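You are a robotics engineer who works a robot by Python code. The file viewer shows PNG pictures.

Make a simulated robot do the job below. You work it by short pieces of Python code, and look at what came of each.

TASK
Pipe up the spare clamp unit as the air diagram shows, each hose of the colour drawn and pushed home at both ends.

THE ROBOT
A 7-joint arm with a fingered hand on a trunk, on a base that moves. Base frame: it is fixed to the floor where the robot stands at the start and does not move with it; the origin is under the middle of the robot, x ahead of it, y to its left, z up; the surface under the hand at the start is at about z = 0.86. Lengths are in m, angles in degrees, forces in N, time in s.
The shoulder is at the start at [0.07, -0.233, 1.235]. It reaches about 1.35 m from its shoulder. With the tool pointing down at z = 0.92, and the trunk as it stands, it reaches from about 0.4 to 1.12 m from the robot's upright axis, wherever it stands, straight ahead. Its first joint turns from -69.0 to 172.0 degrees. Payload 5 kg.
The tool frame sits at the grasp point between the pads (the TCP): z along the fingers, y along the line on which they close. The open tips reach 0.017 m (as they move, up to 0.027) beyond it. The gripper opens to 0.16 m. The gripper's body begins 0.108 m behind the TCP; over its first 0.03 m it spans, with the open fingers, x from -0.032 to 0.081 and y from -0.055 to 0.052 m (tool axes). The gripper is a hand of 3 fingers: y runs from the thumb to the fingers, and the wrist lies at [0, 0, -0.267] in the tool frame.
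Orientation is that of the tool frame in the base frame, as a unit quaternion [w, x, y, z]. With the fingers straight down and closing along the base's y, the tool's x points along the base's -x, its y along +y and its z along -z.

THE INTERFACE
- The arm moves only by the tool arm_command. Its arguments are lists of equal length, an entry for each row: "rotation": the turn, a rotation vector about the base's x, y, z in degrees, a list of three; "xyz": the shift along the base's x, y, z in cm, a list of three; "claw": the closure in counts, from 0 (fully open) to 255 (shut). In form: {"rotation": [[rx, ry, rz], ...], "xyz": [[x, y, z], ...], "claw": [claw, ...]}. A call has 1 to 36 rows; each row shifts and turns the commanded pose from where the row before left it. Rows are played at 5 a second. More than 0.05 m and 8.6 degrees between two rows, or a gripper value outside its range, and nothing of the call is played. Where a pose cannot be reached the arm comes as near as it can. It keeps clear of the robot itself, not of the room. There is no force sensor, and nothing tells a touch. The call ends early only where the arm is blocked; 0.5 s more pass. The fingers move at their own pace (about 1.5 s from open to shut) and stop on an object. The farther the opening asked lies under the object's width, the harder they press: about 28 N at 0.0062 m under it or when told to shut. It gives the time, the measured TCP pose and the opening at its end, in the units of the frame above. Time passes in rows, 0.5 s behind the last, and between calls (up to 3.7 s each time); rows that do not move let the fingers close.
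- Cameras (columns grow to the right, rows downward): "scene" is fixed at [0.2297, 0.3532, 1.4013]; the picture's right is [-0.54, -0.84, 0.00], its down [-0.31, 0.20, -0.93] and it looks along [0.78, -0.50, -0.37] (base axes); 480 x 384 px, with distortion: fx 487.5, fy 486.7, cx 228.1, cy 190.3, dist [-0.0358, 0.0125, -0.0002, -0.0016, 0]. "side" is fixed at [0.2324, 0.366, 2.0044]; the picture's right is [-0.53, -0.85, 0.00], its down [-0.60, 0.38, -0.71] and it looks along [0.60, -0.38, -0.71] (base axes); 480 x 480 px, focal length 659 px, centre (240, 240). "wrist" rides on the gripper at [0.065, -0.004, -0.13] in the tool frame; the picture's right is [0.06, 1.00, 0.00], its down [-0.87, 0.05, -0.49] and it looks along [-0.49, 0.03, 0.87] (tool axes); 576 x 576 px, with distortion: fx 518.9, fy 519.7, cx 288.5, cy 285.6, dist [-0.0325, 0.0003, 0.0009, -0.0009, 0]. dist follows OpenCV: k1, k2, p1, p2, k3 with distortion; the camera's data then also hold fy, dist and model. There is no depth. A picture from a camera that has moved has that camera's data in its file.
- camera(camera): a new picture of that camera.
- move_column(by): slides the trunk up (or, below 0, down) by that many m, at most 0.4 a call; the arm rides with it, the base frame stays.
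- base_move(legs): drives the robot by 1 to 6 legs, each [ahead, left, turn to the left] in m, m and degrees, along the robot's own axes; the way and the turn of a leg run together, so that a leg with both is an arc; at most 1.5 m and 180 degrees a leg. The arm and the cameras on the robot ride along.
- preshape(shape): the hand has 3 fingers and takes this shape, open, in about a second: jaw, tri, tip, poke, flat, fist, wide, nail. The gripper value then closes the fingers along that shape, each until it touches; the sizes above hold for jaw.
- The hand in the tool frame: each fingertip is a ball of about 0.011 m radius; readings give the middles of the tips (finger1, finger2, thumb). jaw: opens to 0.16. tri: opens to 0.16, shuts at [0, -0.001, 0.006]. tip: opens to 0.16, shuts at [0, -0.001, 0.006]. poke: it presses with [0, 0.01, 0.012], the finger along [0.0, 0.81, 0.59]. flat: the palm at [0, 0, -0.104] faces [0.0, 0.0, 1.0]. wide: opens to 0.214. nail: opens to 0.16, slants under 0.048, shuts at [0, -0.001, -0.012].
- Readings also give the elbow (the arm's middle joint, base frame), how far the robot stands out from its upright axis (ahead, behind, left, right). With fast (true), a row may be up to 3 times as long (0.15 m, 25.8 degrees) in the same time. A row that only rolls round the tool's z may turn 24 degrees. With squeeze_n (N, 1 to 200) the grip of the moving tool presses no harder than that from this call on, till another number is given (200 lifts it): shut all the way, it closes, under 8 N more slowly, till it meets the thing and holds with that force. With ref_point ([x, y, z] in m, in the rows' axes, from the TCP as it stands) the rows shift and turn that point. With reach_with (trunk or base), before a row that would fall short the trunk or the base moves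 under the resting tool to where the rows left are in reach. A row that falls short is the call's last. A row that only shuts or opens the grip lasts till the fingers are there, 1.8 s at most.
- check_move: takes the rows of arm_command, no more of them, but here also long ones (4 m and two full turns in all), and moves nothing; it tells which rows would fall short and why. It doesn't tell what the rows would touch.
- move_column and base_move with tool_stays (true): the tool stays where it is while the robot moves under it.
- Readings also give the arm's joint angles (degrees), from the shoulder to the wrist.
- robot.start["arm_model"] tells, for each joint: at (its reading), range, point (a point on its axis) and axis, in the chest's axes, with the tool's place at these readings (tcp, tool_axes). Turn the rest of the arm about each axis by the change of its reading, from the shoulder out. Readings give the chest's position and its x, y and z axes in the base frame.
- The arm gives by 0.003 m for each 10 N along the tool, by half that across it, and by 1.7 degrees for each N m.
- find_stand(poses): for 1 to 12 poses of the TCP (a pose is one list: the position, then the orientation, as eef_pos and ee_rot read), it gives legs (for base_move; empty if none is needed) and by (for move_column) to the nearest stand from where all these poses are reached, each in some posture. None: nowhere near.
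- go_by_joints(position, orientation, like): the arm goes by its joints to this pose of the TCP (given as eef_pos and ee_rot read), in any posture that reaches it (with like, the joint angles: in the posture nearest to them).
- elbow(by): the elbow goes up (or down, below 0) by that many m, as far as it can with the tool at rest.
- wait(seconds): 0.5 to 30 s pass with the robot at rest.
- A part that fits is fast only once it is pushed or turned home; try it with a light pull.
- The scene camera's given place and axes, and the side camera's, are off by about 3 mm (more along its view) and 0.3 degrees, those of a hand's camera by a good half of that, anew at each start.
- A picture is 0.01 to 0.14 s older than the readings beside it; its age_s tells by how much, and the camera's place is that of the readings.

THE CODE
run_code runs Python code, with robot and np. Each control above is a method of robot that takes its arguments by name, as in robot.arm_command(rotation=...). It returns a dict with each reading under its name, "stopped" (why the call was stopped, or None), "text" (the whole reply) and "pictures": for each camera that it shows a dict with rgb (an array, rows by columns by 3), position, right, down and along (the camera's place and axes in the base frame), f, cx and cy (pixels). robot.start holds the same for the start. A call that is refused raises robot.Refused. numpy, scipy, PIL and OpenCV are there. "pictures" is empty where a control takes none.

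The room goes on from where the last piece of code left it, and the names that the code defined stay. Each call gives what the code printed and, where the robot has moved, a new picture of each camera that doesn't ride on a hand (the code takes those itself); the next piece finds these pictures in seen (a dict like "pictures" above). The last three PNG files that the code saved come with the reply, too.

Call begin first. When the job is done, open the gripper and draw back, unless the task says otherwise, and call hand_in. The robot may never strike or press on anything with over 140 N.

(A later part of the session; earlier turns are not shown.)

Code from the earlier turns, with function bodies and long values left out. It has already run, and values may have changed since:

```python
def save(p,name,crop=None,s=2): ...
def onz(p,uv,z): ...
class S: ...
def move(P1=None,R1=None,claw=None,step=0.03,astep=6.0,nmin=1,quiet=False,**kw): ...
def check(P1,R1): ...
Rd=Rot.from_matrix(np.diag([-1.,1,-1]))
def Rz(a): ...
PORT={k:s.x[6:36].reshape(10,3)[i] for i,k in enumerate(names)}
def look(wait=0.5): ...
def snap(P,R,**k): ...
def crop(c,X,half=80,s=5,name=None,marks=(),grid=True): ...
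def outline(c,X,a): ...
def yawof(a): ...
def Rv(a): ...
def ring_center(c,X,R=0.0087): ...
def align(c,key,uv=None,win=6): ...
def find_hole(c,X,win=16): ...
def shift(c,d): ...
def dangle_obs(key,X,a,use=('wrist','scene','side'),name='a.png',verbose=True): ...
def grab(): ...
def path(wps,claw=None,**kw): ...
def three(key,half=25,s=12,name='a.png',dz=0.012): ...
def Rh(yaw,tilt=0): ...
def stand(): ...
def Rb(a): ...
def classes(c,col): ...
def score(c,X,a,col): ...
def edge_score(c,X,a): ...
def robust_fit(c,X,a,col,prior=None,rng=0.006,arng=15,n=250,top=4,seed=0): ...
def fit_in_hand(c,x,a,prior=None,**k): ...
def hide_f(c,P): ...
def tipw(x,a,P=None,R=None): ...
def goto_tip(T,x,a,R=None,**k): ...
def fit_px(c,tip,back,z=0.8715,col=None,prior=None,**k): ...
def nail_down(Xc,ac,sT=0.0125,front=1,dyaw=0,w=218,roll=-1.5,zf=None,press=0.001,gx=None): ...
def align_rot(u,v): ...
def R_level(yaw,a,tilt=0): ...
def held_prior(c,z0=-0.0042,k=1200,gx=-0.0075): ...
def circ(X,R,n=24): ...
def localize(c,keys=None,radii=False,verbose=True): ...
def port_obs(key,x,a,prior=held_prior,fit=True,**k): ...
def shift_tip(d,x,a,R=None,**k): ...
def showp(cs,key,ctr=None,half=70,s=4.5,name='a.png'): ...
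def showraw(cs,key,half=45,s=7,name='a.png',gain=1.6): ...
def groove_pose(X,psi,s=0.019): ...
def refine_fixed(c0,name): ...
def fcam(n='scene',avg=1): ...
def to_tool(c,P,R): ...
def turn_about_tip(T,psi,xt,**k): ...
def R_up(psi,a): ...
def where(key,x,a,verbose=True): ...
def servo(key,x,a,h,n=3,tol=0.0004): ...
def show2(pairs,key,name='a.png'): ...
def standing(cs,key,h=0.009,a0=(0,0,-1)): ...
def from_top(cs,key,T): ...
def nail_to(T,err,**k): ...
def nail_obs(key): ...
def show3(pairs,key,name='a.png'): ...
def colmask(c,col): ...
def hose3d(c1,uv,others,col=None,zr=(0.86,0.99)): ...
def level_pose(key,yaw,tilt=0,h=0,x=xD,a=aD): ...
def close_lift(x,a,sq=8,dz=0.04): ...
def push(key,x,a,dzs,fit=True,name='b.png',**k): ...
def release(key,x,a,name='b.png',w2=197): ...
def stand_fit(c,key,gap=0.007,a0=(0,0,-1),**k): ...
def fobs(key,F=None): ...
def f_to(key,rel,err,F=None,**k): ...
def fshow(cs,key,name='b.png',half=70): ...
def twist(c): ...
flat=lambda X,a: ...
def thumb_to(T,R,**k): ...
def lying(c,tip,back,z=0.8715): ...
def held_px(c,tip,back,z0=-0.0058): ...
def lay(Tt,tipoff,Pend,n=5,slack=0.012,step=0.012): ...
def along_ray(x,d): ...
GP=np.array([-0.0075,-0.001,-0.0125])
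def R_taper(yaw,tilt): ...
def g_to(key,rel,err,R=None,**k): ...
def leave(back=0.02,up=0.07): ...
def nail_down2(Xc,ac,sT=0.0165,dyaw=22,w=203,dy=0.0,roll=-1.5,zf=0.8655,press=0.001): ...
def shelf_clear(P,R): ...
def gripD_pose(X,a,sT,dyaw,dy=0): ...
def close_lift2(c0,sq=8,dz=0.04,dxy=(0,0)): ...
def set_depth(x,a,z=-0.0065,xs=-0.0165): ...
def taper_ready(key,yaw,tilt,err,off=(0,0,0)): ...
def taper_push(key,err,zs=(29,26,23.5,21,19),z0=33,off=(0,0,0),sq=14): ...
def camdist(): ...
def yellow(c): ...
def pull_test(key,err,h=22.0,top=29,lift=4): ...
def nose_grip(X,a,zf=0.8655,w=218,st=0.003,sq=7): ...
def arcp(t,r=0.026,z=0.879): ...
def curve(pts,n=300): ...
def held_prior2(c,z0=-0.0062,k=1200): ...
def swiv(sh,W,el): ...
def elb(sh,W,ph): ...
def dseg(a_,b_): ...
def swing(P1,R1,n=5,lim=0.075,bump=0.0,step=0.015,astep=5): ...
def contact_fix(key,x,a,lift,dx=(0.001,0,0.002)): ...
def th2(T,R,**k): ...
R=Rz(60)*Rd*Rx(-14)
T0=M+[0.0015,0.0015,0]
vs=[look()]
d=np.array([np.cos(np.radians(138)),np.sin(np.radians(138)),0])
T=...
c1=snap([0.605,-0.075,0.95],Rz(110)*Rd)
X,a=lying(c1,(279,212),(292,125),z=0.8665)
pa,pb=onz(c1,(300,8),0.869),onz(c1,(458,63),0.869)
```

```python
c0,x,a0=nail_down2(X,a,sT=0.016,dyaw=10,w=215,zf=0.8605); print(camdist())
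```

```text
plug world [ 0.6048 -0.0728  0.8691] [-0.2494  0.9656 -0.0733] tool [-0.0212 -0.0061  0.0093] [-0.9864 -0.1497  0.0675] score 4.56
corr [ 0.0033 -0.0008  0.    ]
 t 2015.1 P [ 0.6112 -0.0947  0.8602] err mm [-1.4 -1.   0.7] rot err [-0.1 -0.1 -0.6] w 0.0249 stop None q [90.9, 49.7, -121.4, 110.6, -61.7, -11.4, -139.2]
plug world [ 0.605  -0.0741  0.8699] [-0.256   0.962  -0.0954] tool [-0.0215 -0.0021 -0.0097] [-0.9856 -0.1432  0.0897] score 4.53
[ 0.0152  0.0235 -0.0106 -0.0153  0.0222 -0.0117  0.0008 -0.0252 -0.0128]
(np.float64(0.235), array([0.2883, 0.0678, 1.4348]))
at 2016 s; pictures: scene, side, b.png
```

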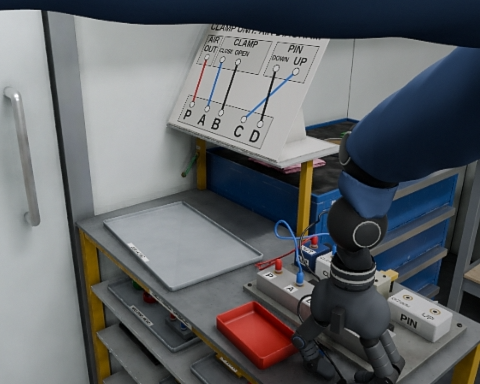

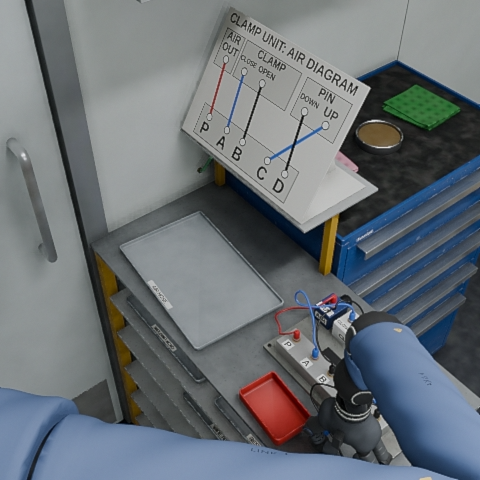

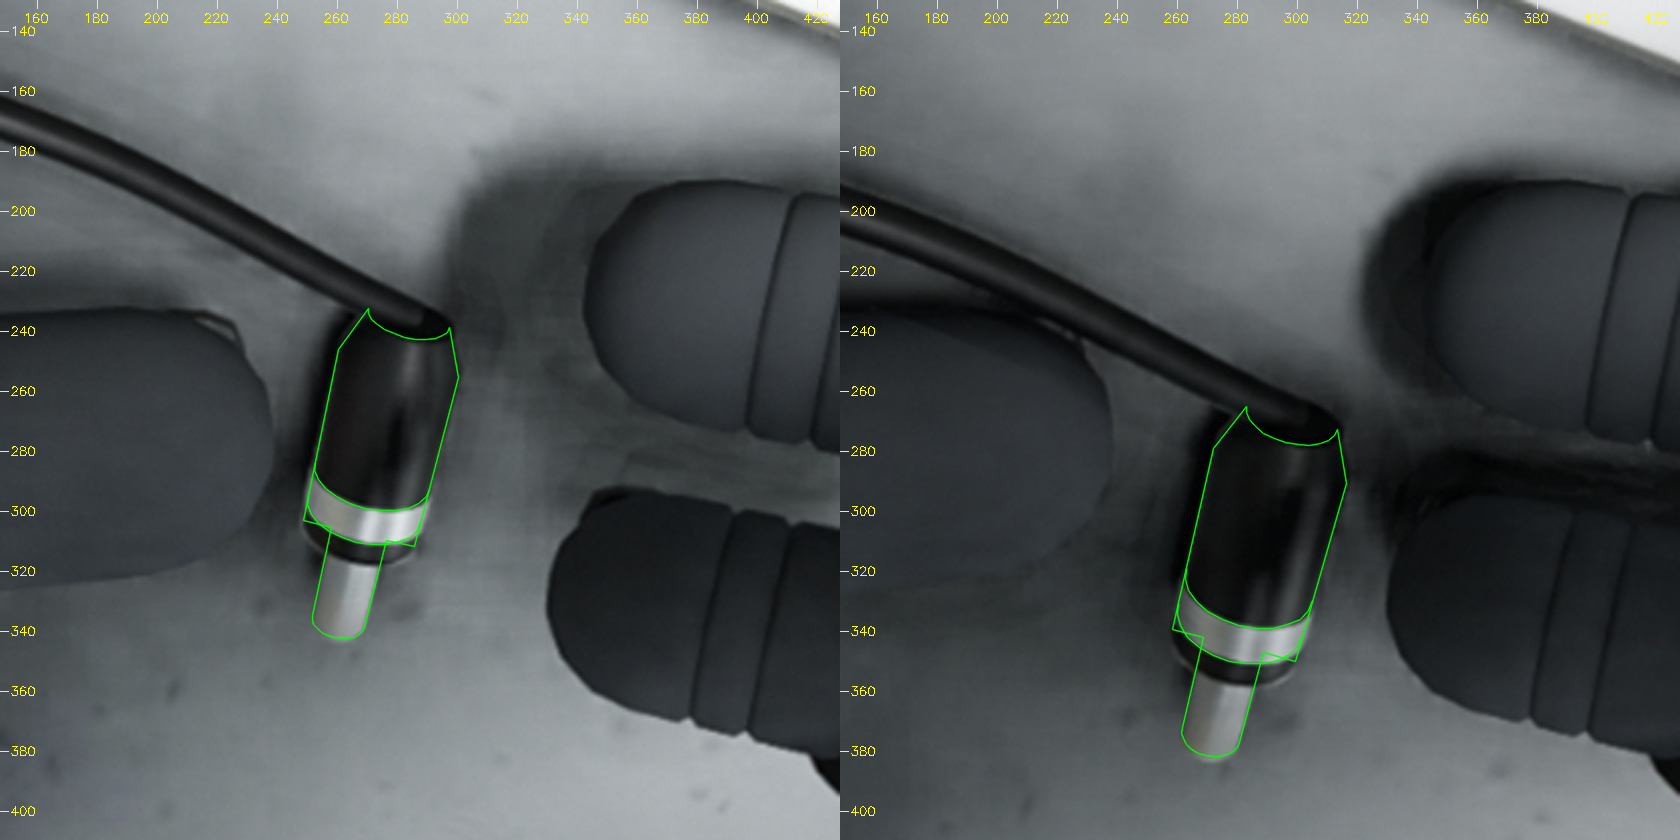

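```python
x,a=close_lift2(c0,dxy=(0,0))
```

```text
tips [ 0.0152  0.0051 -0.0125 -0.0143  0.0105 -0.0117 -0.0001 -0.0136 -0.0126] 0.0
tips [ 0.0152  0.0051 -0.0125 -0.0143  0.0105 -0.0117 -0.0001 -0.0136 -0.0126] 0.0
plug world [ 0.6119 -0.0715  0.9053] [ 0.1405  0.9892 -0.041 ] tool [-0.0214 -0.01   -0.0055] [-0.8555 -0.5171  0.027 ] score 3.91
plug world [ 0.61   -0.0713  0.9028] [ 0.0498  0.981  -0.1874] tool [-0.0223 -0.0084 -0.0031] [-0.8833 -0.4347  0.1759] score 3.65
plug world [ 0.6119 -0.0715  0.9053] [ 0.1399  0.9893 -0.0412] tool [-0.0214 -0.01   -0.0055] [-0.8558 -0.5166  0.0272] score 3.91
plug world [ 0.6119 -0.0715  0.9053] [ 0.1406  0.9892 -0.0412] tool [-0.0214 -0.01   -0.0055] [-0.8554 -0.5172  0.0272] score 3.91
at 2022 s; pictures: scene, side, b.png
```

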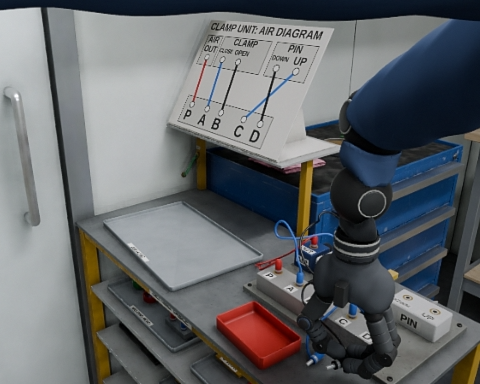

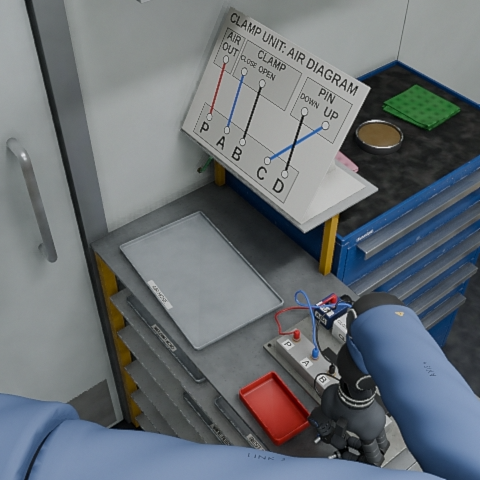

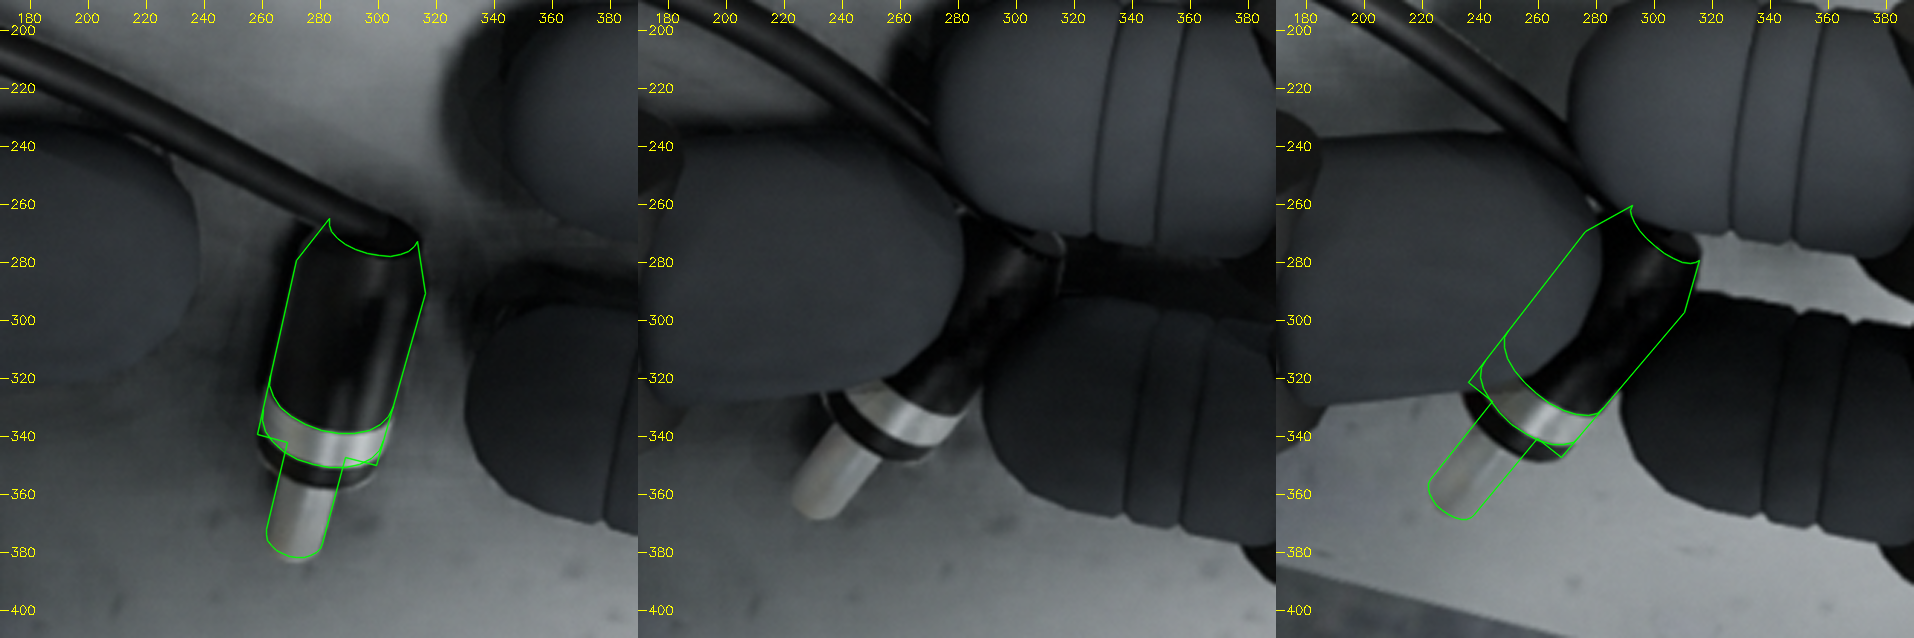

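```python
path([([0.605,-0.095,1.0],None,0.012),([0.615,-0.15,1.11],Rz(60)*Rd,0.012,5)])
s1=fcam('scene')
path([([0.625,-0.19,1.13],Rz(-20)*Rd,0.012,5),([0.64,-0.23,1.12],Rz(-100)*Rd,0.012,5)])
c=look(); s2=fcam('scene'); print(camdist())
x,a=fit_in_hand(c,x,a,prior=held_prior(c,-0.0062),rng=0.002,arng=6)
save(np.hstack([crop(s1,[0.65,-0.17,1.0],104,3),crop(s2,[0.65,-0.19,1.0],104,3),crop(c,(288,260),208,1.5,marks=outline(c,*c['fit']))]),'a.png',s=1)
```

```text
t 2026.3 P [ 0.6122 -0.1509  1.112 ] err mm [-2.8 -0.9  2. ] rot err [ 0.3  0.2 -0.4] w 0.0 stop None q [113.4, 50.3, -118.6, 112.1, -75.4, 9.7, -85.0]
 t 2033.0 P [ 0.6369 -0.2305  1.1203] err mm [-3.1 -0.5  0.3] rot err [ 0.1 -0.2 -0.6] w 0.0 stop None q [112.5, 43.7, -119.2, 100.5, -73.9, 13.3, 70.4]
(np.float64(0.292), array([0.3281, 0.0533, 1.5902]))
plug world [ 0.6241 -0.2496  1.1264] [-0.6601 -0.7508 -0.0249] tool [-0.0213 -0.01   -0.0059] [-0.8562 -0.5163  0.0208] score 3.8
at 2034 s; pictures: scene, side, a.png
```

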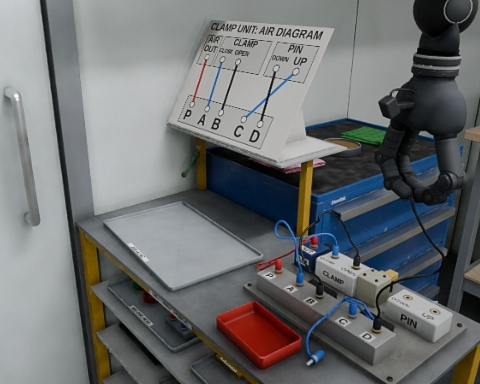

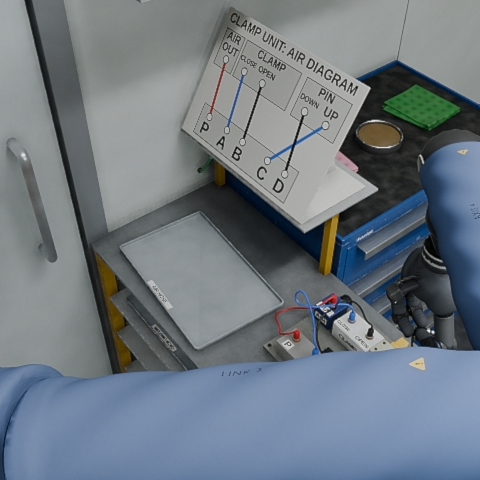

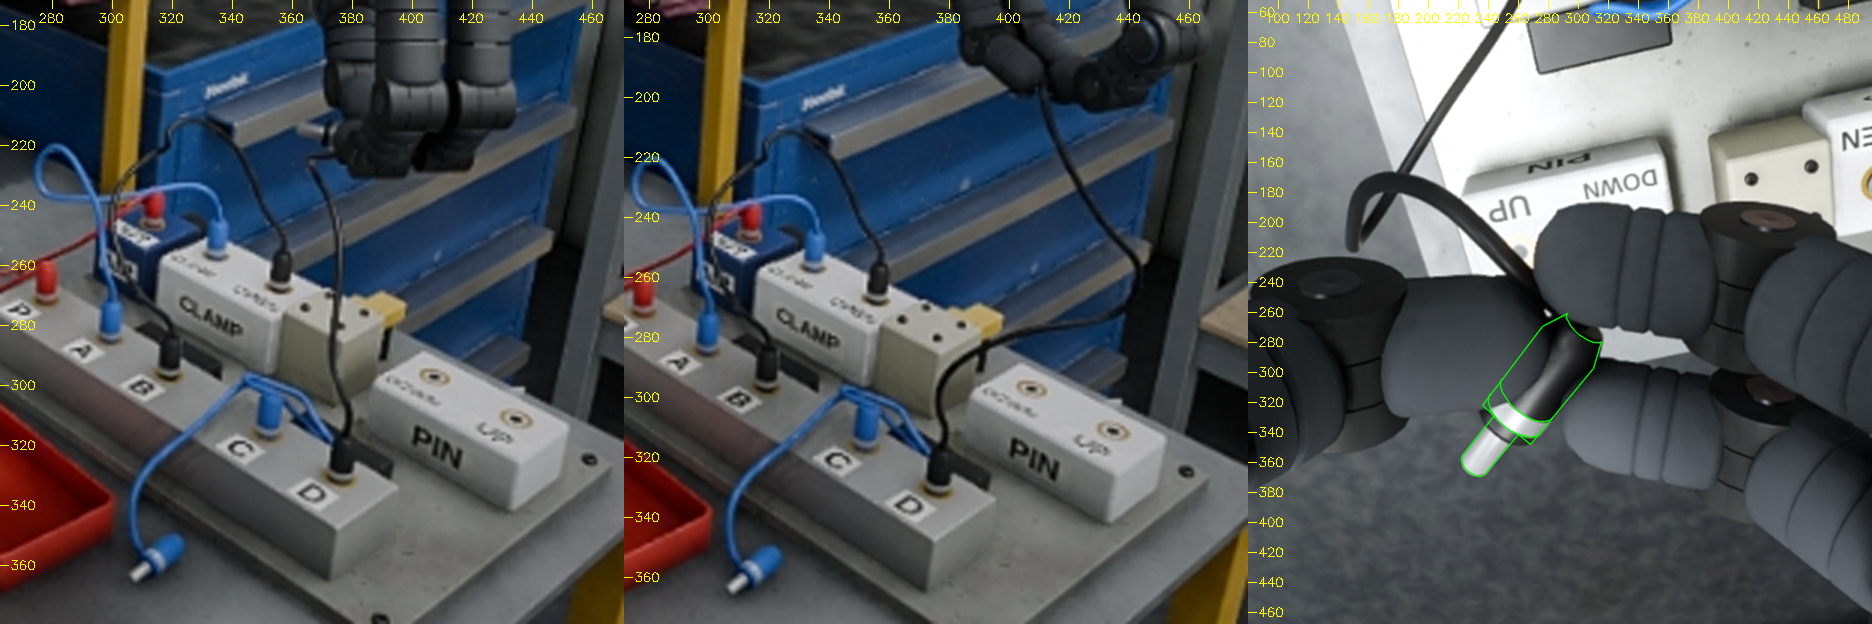

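```python
Pl,Rl=level_pose('DOWN',-15,3,0.13,x,a); print(Pl,check(Pl,Rl))
swing(Pl,Rl,n=7,step=0.01,astep=5)
c,x,a,e=port_obs('DOWN',x,a,prior=lambda c:held_prior(c,-0.0062))
save(np.hstack([crop(c,(288,288),288,1.1)[:630,:630],crop(fcam('scene'),[0.64,-0.25,0.98],70,4.5),crop(fcam('side'),[0.63,-0.25,0.98],70,4.5)]),'a.png',s=1)
```

```text
[ 0.668  -0.2964  1.0758] every row is in reach
fingertips at the last pose, as now bent (base frame): [[0.656, -0.291, 1.092], [0.649, -0.311, 1.07], [0.656, -0.282, 1.07]]
camdist [0.261, 0.225, 0.193, 0.164, 0.136, 0.125, 0.136] [53.4, 63.1, -76.4, 87.9, 0.0, 46.0, 124.2]
plug world [ 0.6573 -0.2985  1.0533] [-0.0244  0.026  -0.9994] tool [-0.0211 -0.01   -0.0059] [-0.8491 -0.5279  0.0178] score 3.78
localize ['DOWN', 'OUT'] d mm [-1.8 -0.8 -0.1] rot [-0.02  0.01 -0.2 ] res 0.0 
tip-hole mm [ -5.2  -2.5 130.4] axis [-0.0244  0.0257 -0.9994]
at 2042 s; pictures: scene, side, a.png
```

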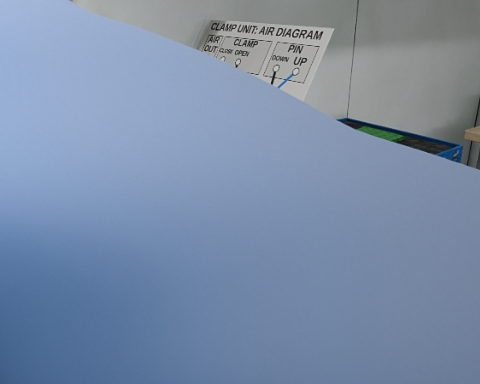

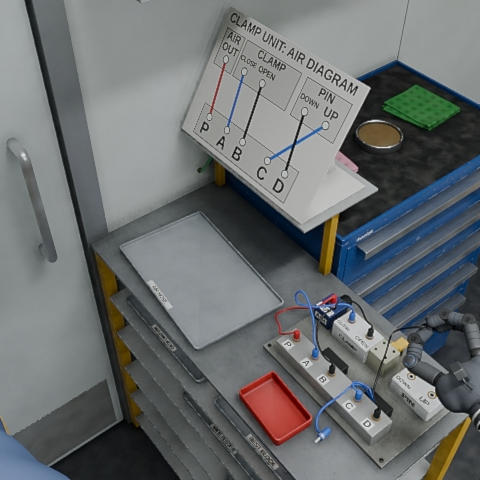

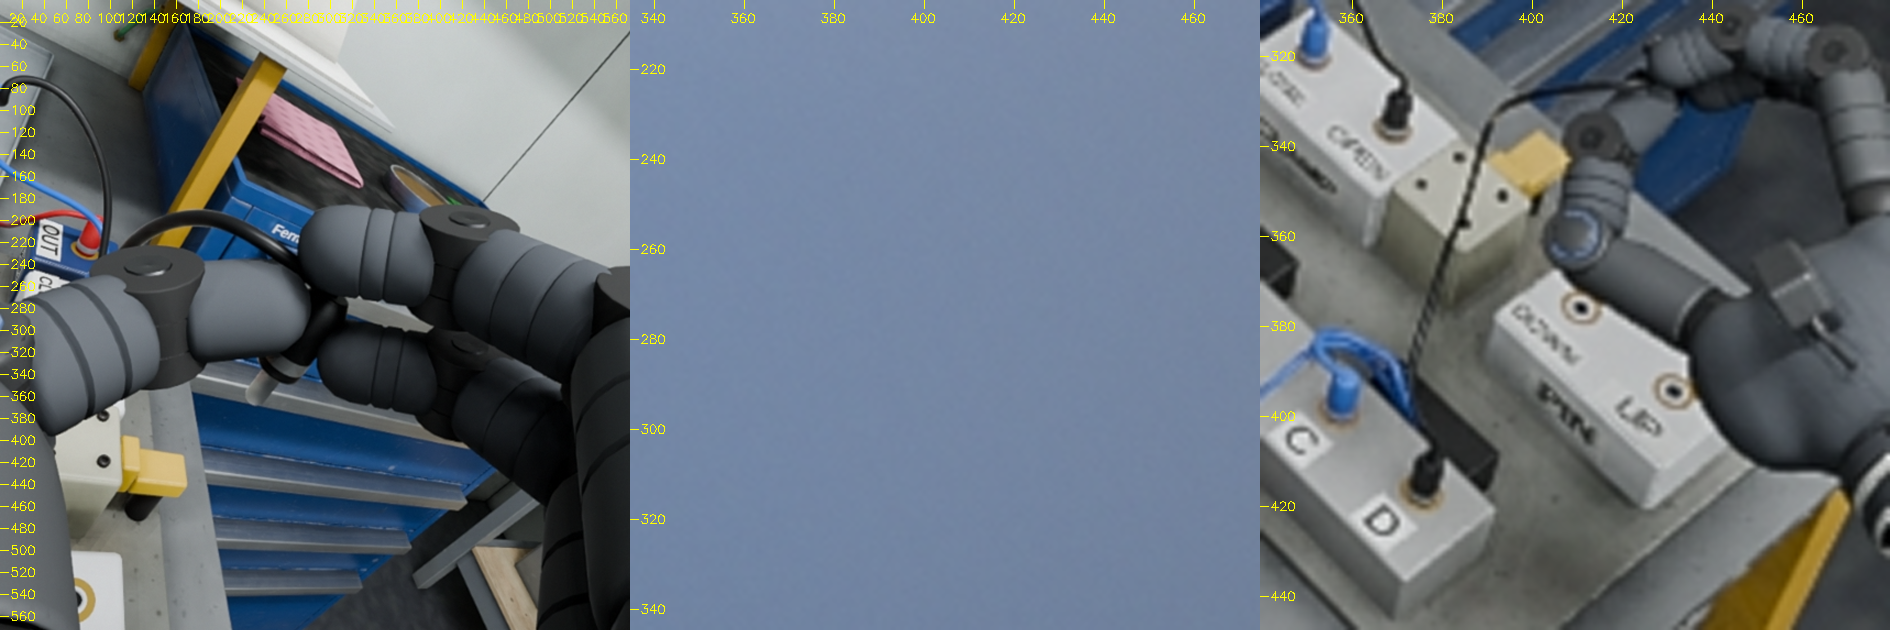

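```python
err=c['P']-S.P
Pl,Rl=level_pose('DOWN',-3,2,0.05,x,a); move(Pl-err,Rl,step=0.008,astep=2,quiet=True)
c1,x,a,e=port_obs('DOWN',x,a,prior=lambda c:held_prior(c,-0.0058)); err=c1['P']-S.P
Pl,Rl=level_pose('DOWN',-3,2,0.012,x,a); move(Pl-err,Rl,step=0.005,astep=2,quiet=True)
c2,x,a,e=port_obs('DOWN',x,a,prior=lambda c:held_prior(c,-0.0058)); print(camdist(),c2['tips'].ravel())
save(np.hstack([crop(c1,(288,288),288,1.1)[:630,:630],crop(c2,(240,360),70,4.5,marks=outline(c2,*c2['fit'])+[PORT['DOWN']]),crop(fcam('side'),[0.63,-0.25,0.92],70,4.5)]),'a.png',s=1)
```

```text
plug world [ 0.6638 -0.2957  0.9741] [-0.0017 -0.0085 -1.    ] tool [-0.0215 -0.0099 -0.0053] [-0.8567 -0.5149  0.0292] score 4.07
localize ['DOWN'] d mm [-3.2 -1.8 -0.6] rot [-0.02  0.05 -0.04] res 0.13 
tip-hole mm [ 0.4 -0.8 50.7] axis [-0.0026 -0.0089 -1.    ]
plug world [ 0.6631 -0.2952  0.9343] [-0.0141  0.0158 -0.9998] tool [-0.0213 -0.01   -0.0056] [-0.8522 -0.5229  0.0157] score 4.3
localize ['DOWN', 'UP'] d mm [-2.8 -0.8 -0.7] rot [-0.   -0.02 -0.25] res 0.12 
tip-hole mm [-0.2  0.5 10.9] axis [-0.0138  0.0158 -0.9998]
(np.float64(0.206), array([0.254 , 0.1602, 1.225 ])) [ 0.0152  0.0051 -0.0125 -0.0143  0.0105 -0.0117 -0.0001 -0.0136 -0.0126]
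at 2048 s; pictures: scene, side, a.png
```

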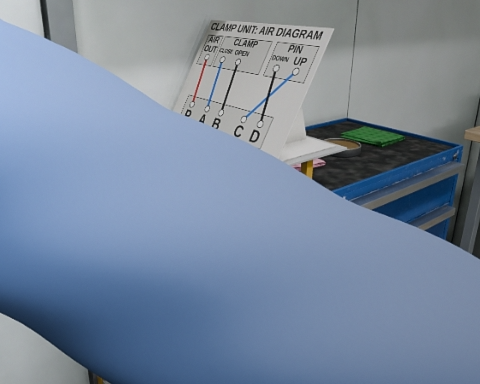

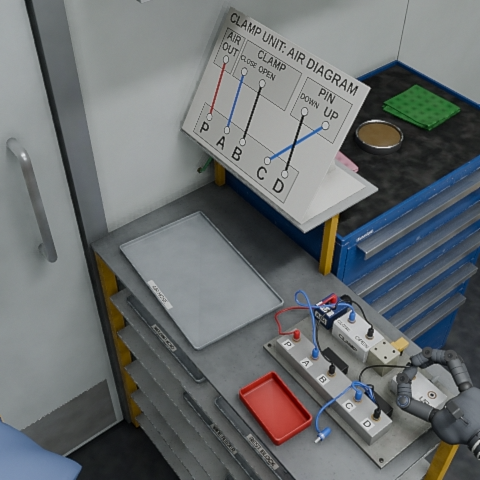

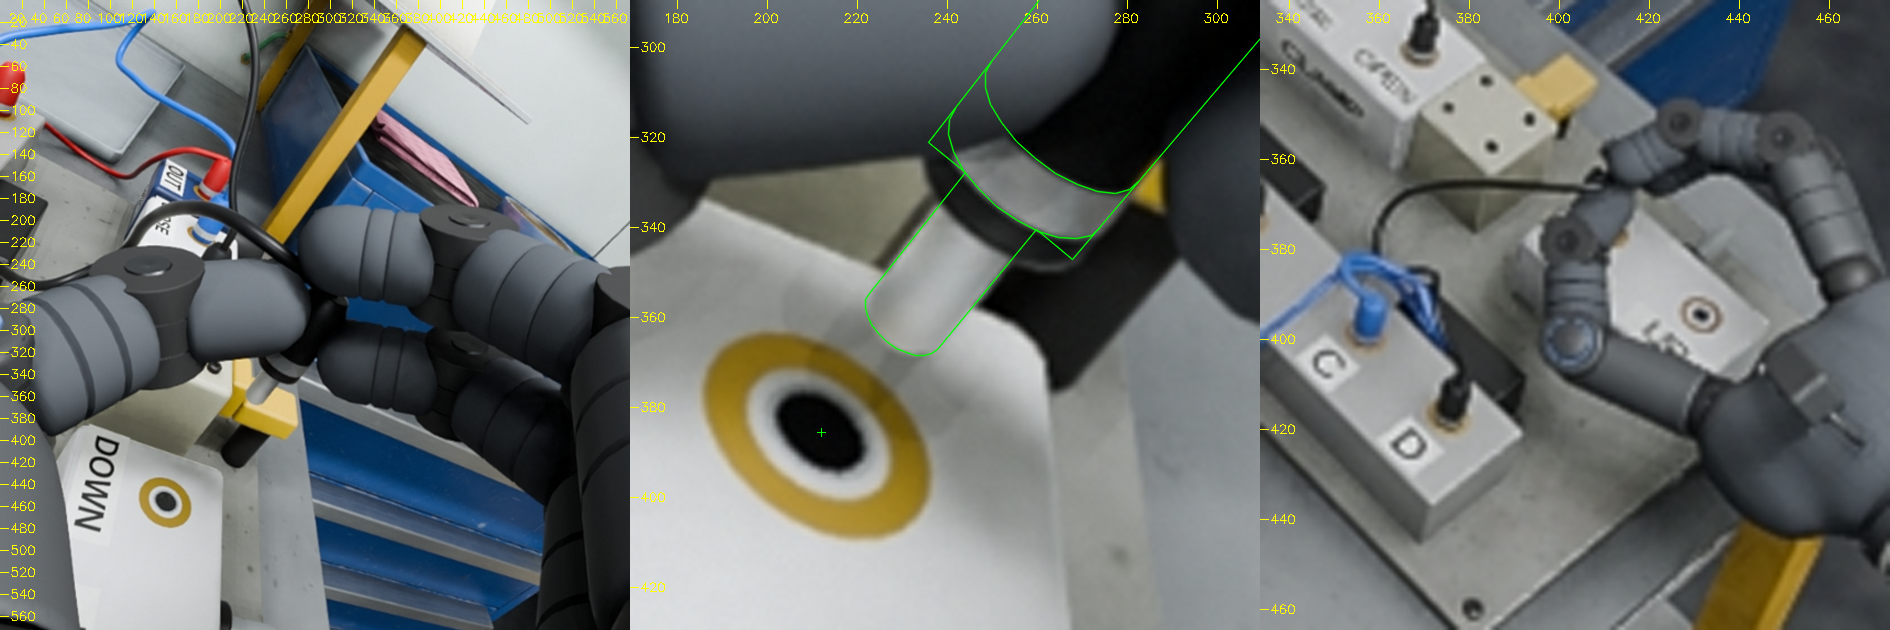

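```python
print((onz(c1,(76,390),0.9098)-PORT['DOWN'])*1e3,(onz(c1,(55,440),0.9098)-PORT['DOWN'])*1e3)
c,e=servo('DOWN',x,a,0.003,n=2,tol=0.0003)
cs=push('DOWN',x,a,[0,.0015,.0015,.0015])
```

```text
[13.8827 31.4521  0.0314] [-7.9991 31.2122  0.0314]
localize ['DOWN', 'UP'] d mm [-2.9 -0.9 -0.7] rot [-0.   -0.01 -0.23] res 0.12 
  tip-hole mm [-0.2  0.5 10.9] axis [-0.0138  0.0158 -0.9998] tips [ 0.0152  0.0051 -0.0125 -0.0143  0.0105 -0.0117 -0.0001 -0.0136 -0.0126]
localize ['DOWN', 'OPEN', 'P', 'UP'] d mm [-3.2 -0.8 -0.9] rot [ 0.01 -0.11 -0.26] res 0.04 
  tip-hole mm [ 0.  -0.3  3.2] axis [-0.012   0.0163 -0.9998] tips [ 0.0152  0.0051 -0.0125 -0.0143  0.0105 -0.0117 -0.0001 -0.0136 -0.0126]
localize ['DOWN', 'OPEN', 'P', 'UP'] d mm [-3.2 -0.7 -0.7] rot [ 0.05 -0.14 -0.25] res 0.04 
  tip-hole mm [0.1 0.2 3.4] axis [-0.0115  0.017  -0.9998] tips [ 0.0152  0.0051 -0.0125 -0.0143  0.0105 -0.0117 -0.0001 -0.0136 -0.0126]
rigid tip-hole [0.2 0.2 3.4] lag [-5.6 -3.7  0.8] rot [ 0.4 -0.4 -0.5] tips [ 15.2   5.1 -12.5 -14.3  10.5 -11.7  -0.1 -13.6 -12.6] ['DOWN', 'OPEN', 'P', 'UP']
rigid tip-hole [ 0.7 -0.6  1.5] lag [-5.1 -4.5  0.4] rot [ 0.3 -0.5 -0.4] tips [ 15.2   5.1 -12.5 -14.3  10.5 -11.7  -0.1 -13.6 -12.6] ['DOWN', 'OPEN', 'OUT', 'P', 'UP']
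rigid tip-hole [ 0.3 -0.5 -0.3] lag [-5.5 -4.4  0.1] rot [ 0.3 -0.4 -0.5] tips [ 15.2   5.1 -12.5 -14.3  10.5 -11.7  -0.1 -13.6 -12.6] ['DOWN', 'OPEN', 'P', 'UP']
rigid tip-hole [ 0.6  0.2 -1. ] lag [-5.3 -3.7  0.9] rot [ 0.3 -0.4 -0.5] tips [ 15.2   5.1 -12.5 -14.3  10.5 -11.7  -0.1 -13.6 -12.6] ['DOWN', 'OPEN', 'UP']
at 2054 s; pictures: scene, side, b.png
```

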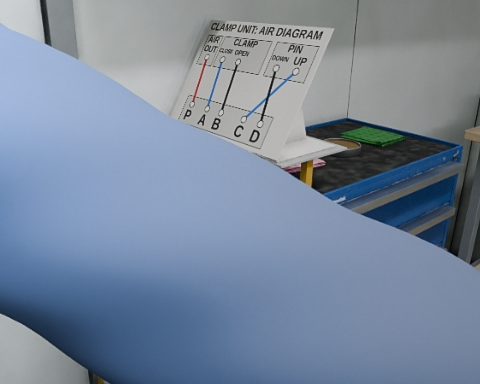

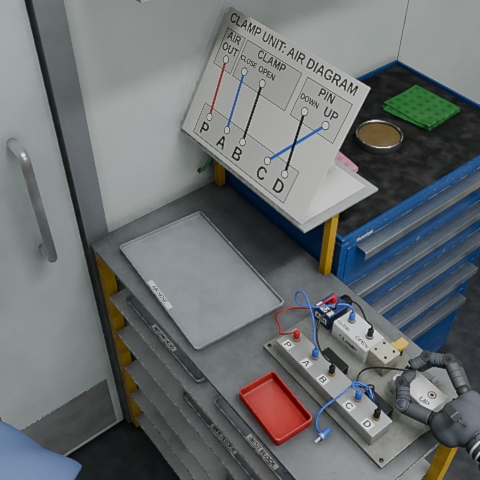

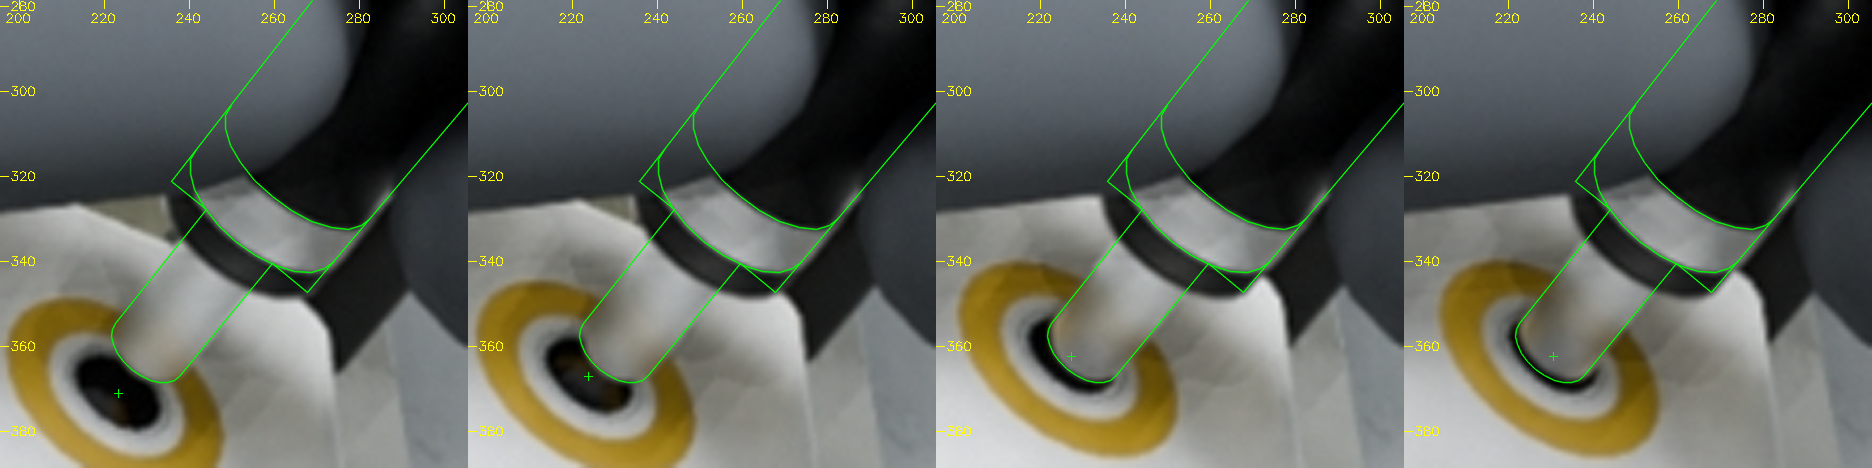

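```python
cs=push('DOWN',x,a,[[-0.0004,0,-0.002],.002,.002,.002])
```

```text
rigid tip-hole [-0.3  0.1 -2.8] lag [-5.7 -3.8  1.1] rot [ 0.3 -0.3 -0.5] tips [ 15.2   5.1 -12.5 -14.3  10.5 -11.7  -0.1 -13.6 -12.6] ['DOWN', 'OPEN', 'UP']
rigid tip-hole [-0.7 -0.2 -3.9] lag [-6.1 -4.1  2. ] rot [ 0.3 -0.4 -0.5] tips [ 15.2   5.1 -12.5 -14.3  10.5 -11.7  -0.1 -13.6 -12.6] ['DOWN', 'OPEN', 'UP']
rigid tip-hole [-0.2 -0.1 -6.7] lag [-5.6 -4.   1.2] rot [ 0.3 -0.3 -0.5] tips [ 15.2   5.1 -12.5 -14.3  10.5 -11.7  -0.1 -13.6 -12.6] ['DOWN', 'OPEN', 'UP']
rigid tip-hole [-0.5 -0.2 -7.3] lag [-5.9 -4.2  2.6] rot [ 0.4 -0.3 -0.5] tips [ 15.2   5.1 -12.5 -14.3  10.5 -11.7   0.6 -13.2 -13.7] ['DOWN', 'OPEN', 'UP']
at 2059 s; pictures: scene, side, b.png
```

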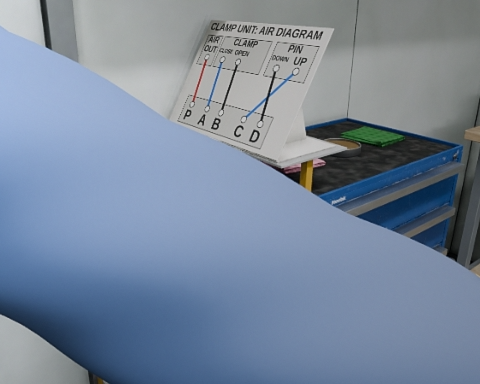

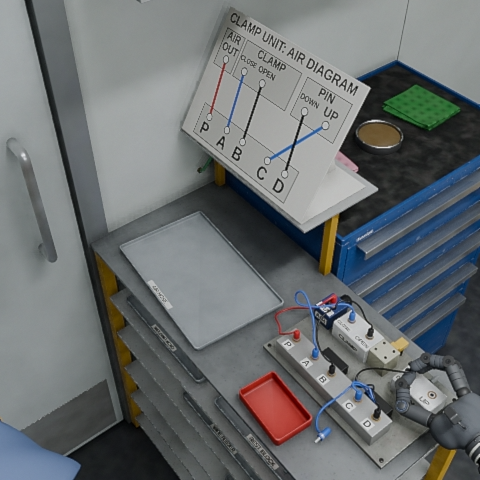

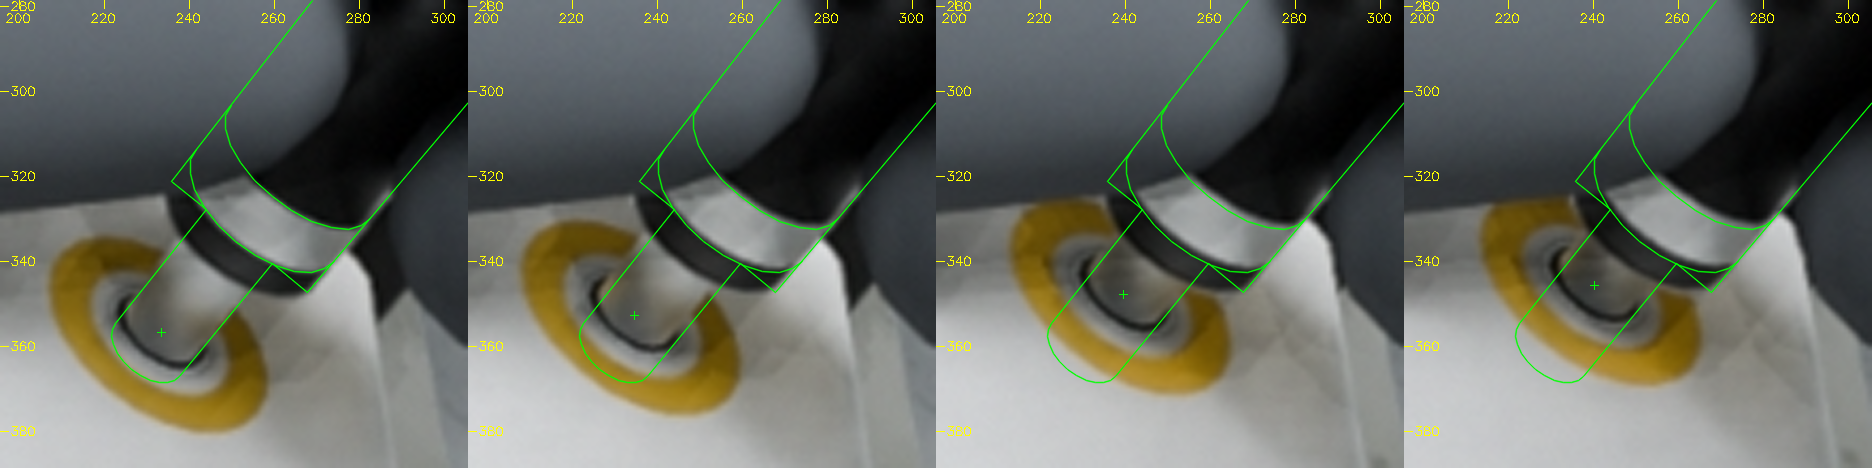

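```python
cs=push('DOWN',x,a,[.002],name='a.png')
move(S.P+[0,0,0.0025],step=0.002,quiet=True)
cs=release('DOWN',x,a,name='a.png',w2=205)
err=taper_ready('DOWN',-3,4,np.array([-0.0055,-0.004,0.0005])); print(err,camdist())
```

```text
rigid tip-hole [-0.4  0.3 -7.9] lag [-5.8 -3.7  4. ] rot [ 0.4 -0.3 -0.4] tips [ 15.2   5.1 -12.5 -14.9  11.1 -11.2   0.6 -13.2 -13.7] ['DOWN', 'OPEN', 'UP']
[ 15.5  18.2 -10.7 -14.6  17.2 -11.5   0.2 -20.2 -14.1]
[ 15.4  25.8 -10.5 -14.7  26.3 -11.6   0.1 -27.6 -12.6]
pad rel port [ 0.   0.7 37.9] lag [-5.5 -3.4  0.5] f2 [-14.7  26.3 -11.6] ['DOWN', 'OPEN']
pad rel port [-0.2  0.2 34. ] lag [-5.7 -3.3  1. ] f2 [-14.   21.8 -12.1] ['DOWN', 'OPEN']
[-0.0056 -0.0034  0.0008] (np.float64(0.211), array([0.2581, 0.1481, 1.2293]))
at 2069 s; pictures: scene, side, a.png, b.png
```

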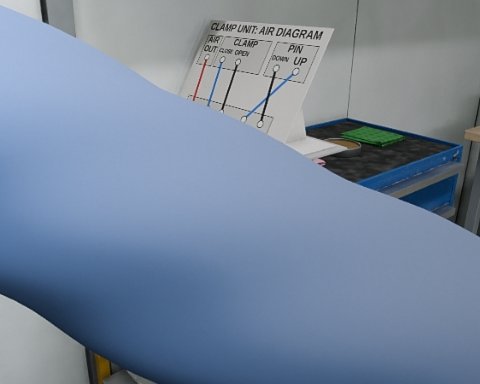

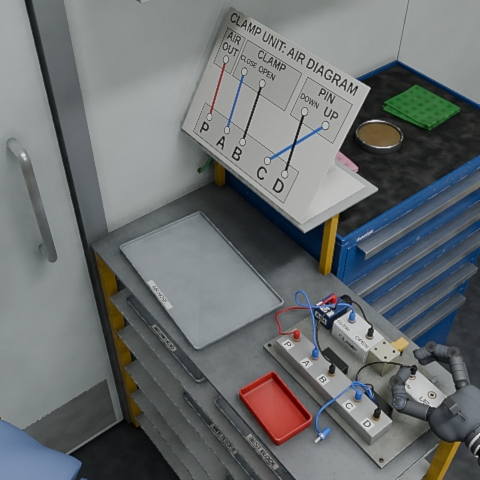

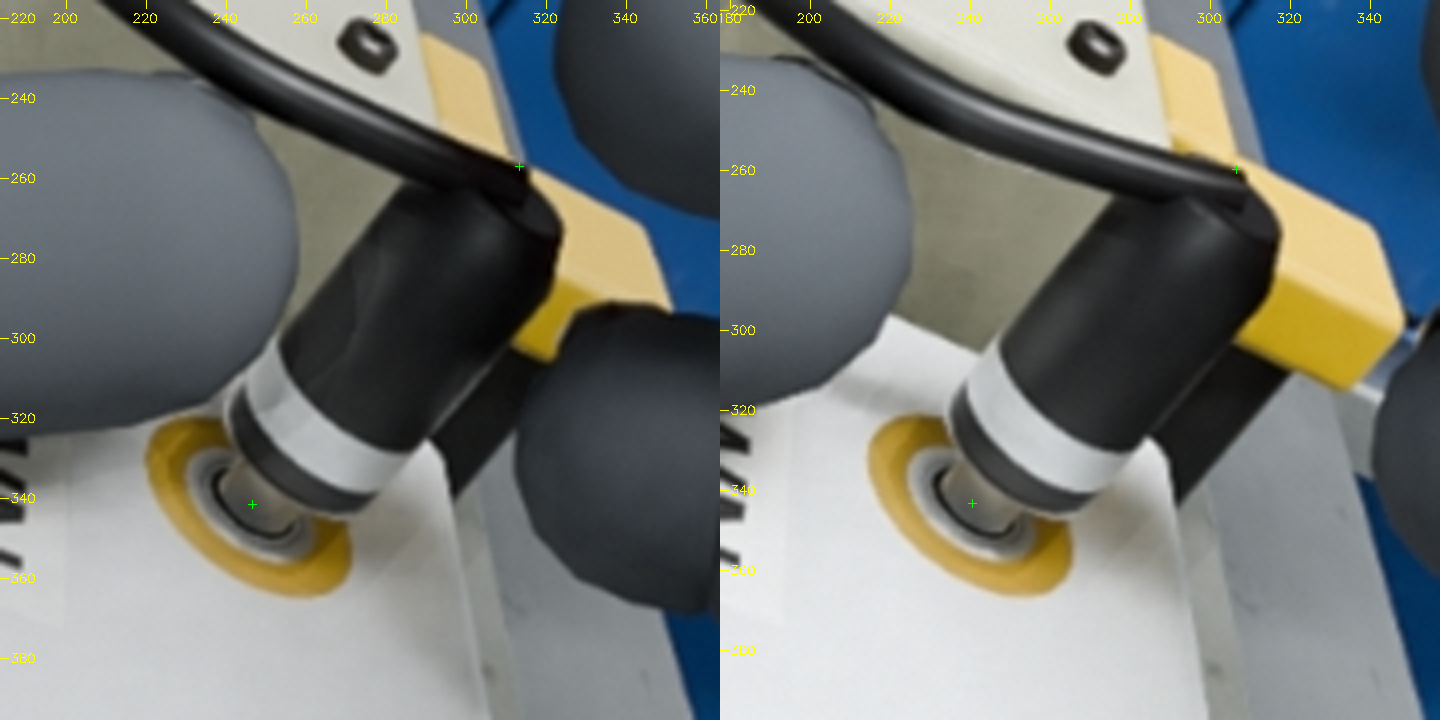

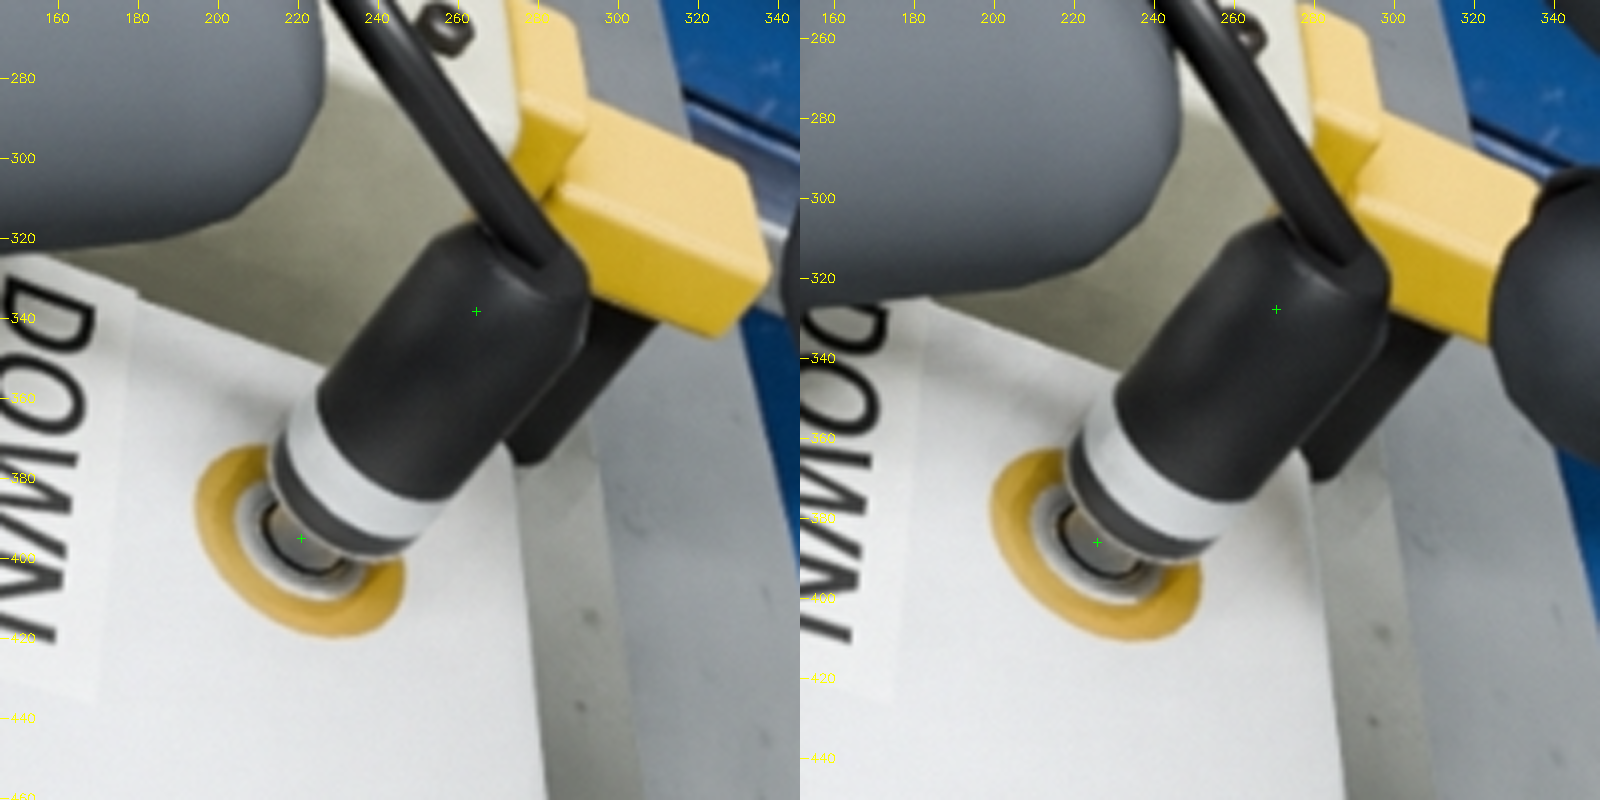

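```python
g_to('DOWN',[-0.5,-1,36],err,step=0.003)
move(claw=255,squeeze_n=20,quiet=True); robot.wait(seconds=1.2)
cs=[fobs('DOWN',GP)]
for z in [32,29.5,27.5,25]:
    g_to('DOWN',[-0.5,-0.3,z],err,step=0.002); cs.append(fobs('DOWN',GP))
fshow(cs,'DOWN')
```

```text
pad rel port [-0.3 -2.  35.2] lag [-5.4 -4.4  0. ] f2 [-15.9  10.3 -12.5] ['DOWN', 'OPEN']
pad rel port [-0.1 -1.6 33.5] lag [-5.2 -4.7  2.3] f2 [-15.9  10.3 -12.5] ['DOWN', 'OPEN']
pad rel port [ 0.  -1.  32.7] lag [-5.1 -4.2  4. ] f2 [-15.9  10.3 -12.5] ['DOWN', 'OPEN', 'UP']
pad rel port [-0.1 -0.8 28.9] lag [-5.2 -3.9  2.2] f2 [-15.9  10.3 -12.5] ['DOWN', 'UP']
pad rel port [ 0.2 -0.8 27.9] lag [-4.9 -4.   3.7] f2 [-15.9  10.3 -12.5] ['DOWN', 'UP']
at 2077 s; pictures: scene, side, b.png
```

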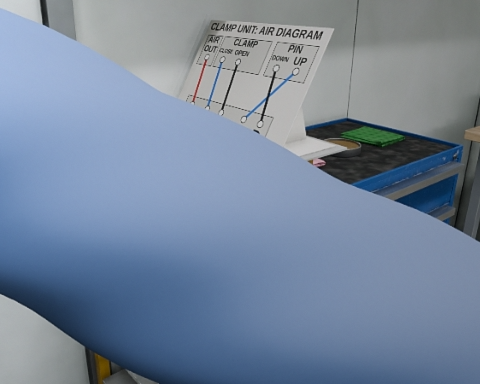

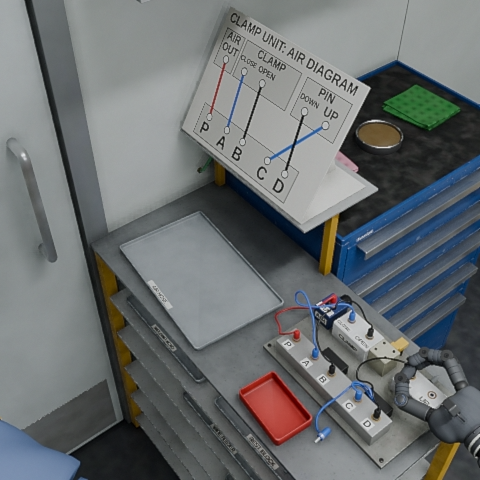

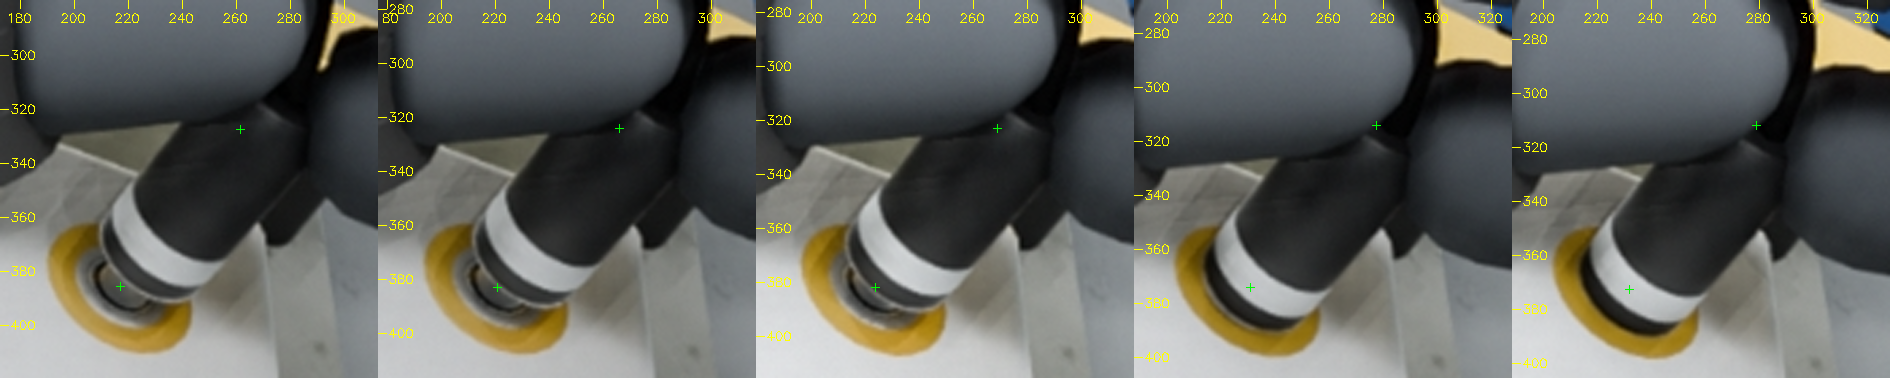

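```python
g_to('DOWN',[-0.5,-0.3,23.5],err,step=0.002); fobs('DOWN',GP)
pull_test('DOWN',err,h=22.5)
leave(back=0.065,up=0.12); print(camdist())
swing([0.60,-0.24,1.13],Rz(-100)*Rd,n=7)
S.col='blue'
c1=snap([0.63,-0.10,1.12],Rz(-100)*Rd,claw=40); print(camdist())
crop(c1,(288,240),240,2,name='a.png');
```

```text
pad rel port [ 0.3 -1.3 27.3] lag [-4.8 -4.4  4.6] f2 [-15.9  10.3 -12.5] ['DOWN', 'UP']
pad rel port [ 0.3 -0.4 22. ] lag [-5.3 -3.9  0.3] f2 [-14.6  14.5 -12.3] ['DOWN', 'OPEN', 'UP']
pad rel port [ 0.2 -0.6 25.5] lag [-5.4 -4.1 -0.1] f2 [-15.3  12.8 -13. ] ['DOWN', 'OPEN', 'UP']
pad rel port [-0.4 -0.  31.2] lag [-6.  -3.5 -0. ] f2 [-15.   28.  -12.1] ['DOWN', 'OPEN', 'P', 'UP']
DOWN gap mm 1.7 top rel [-3.1  1.3 27.6] lean 3.5 score 4.23
(np.float64(0.141), array([0.1991, 0.1851, 1.3012]))
camdist [0.14, 0.167, 0.205, 0.226, 0.249, 0.266, 0.29] [118.6, 44.2, -127.3, 98.9, -70.3, 17.3, 66.7]
 t 2106.6 P [ 0.6274 -0.1016  1.1195] err mm [-2.6 -1.6 -0.5] rot err [ 0.1 -0.3 -0.4] w 0.1334 stop None q [121.2, 50.0, -126.1, 120.1, -70.3, 11.2, 81.4]
(np.float64(0.259), array([0.2787, 0.1117, 1.6152]))
at 2107 s; pictures: scene, side, b.png, a.png
```

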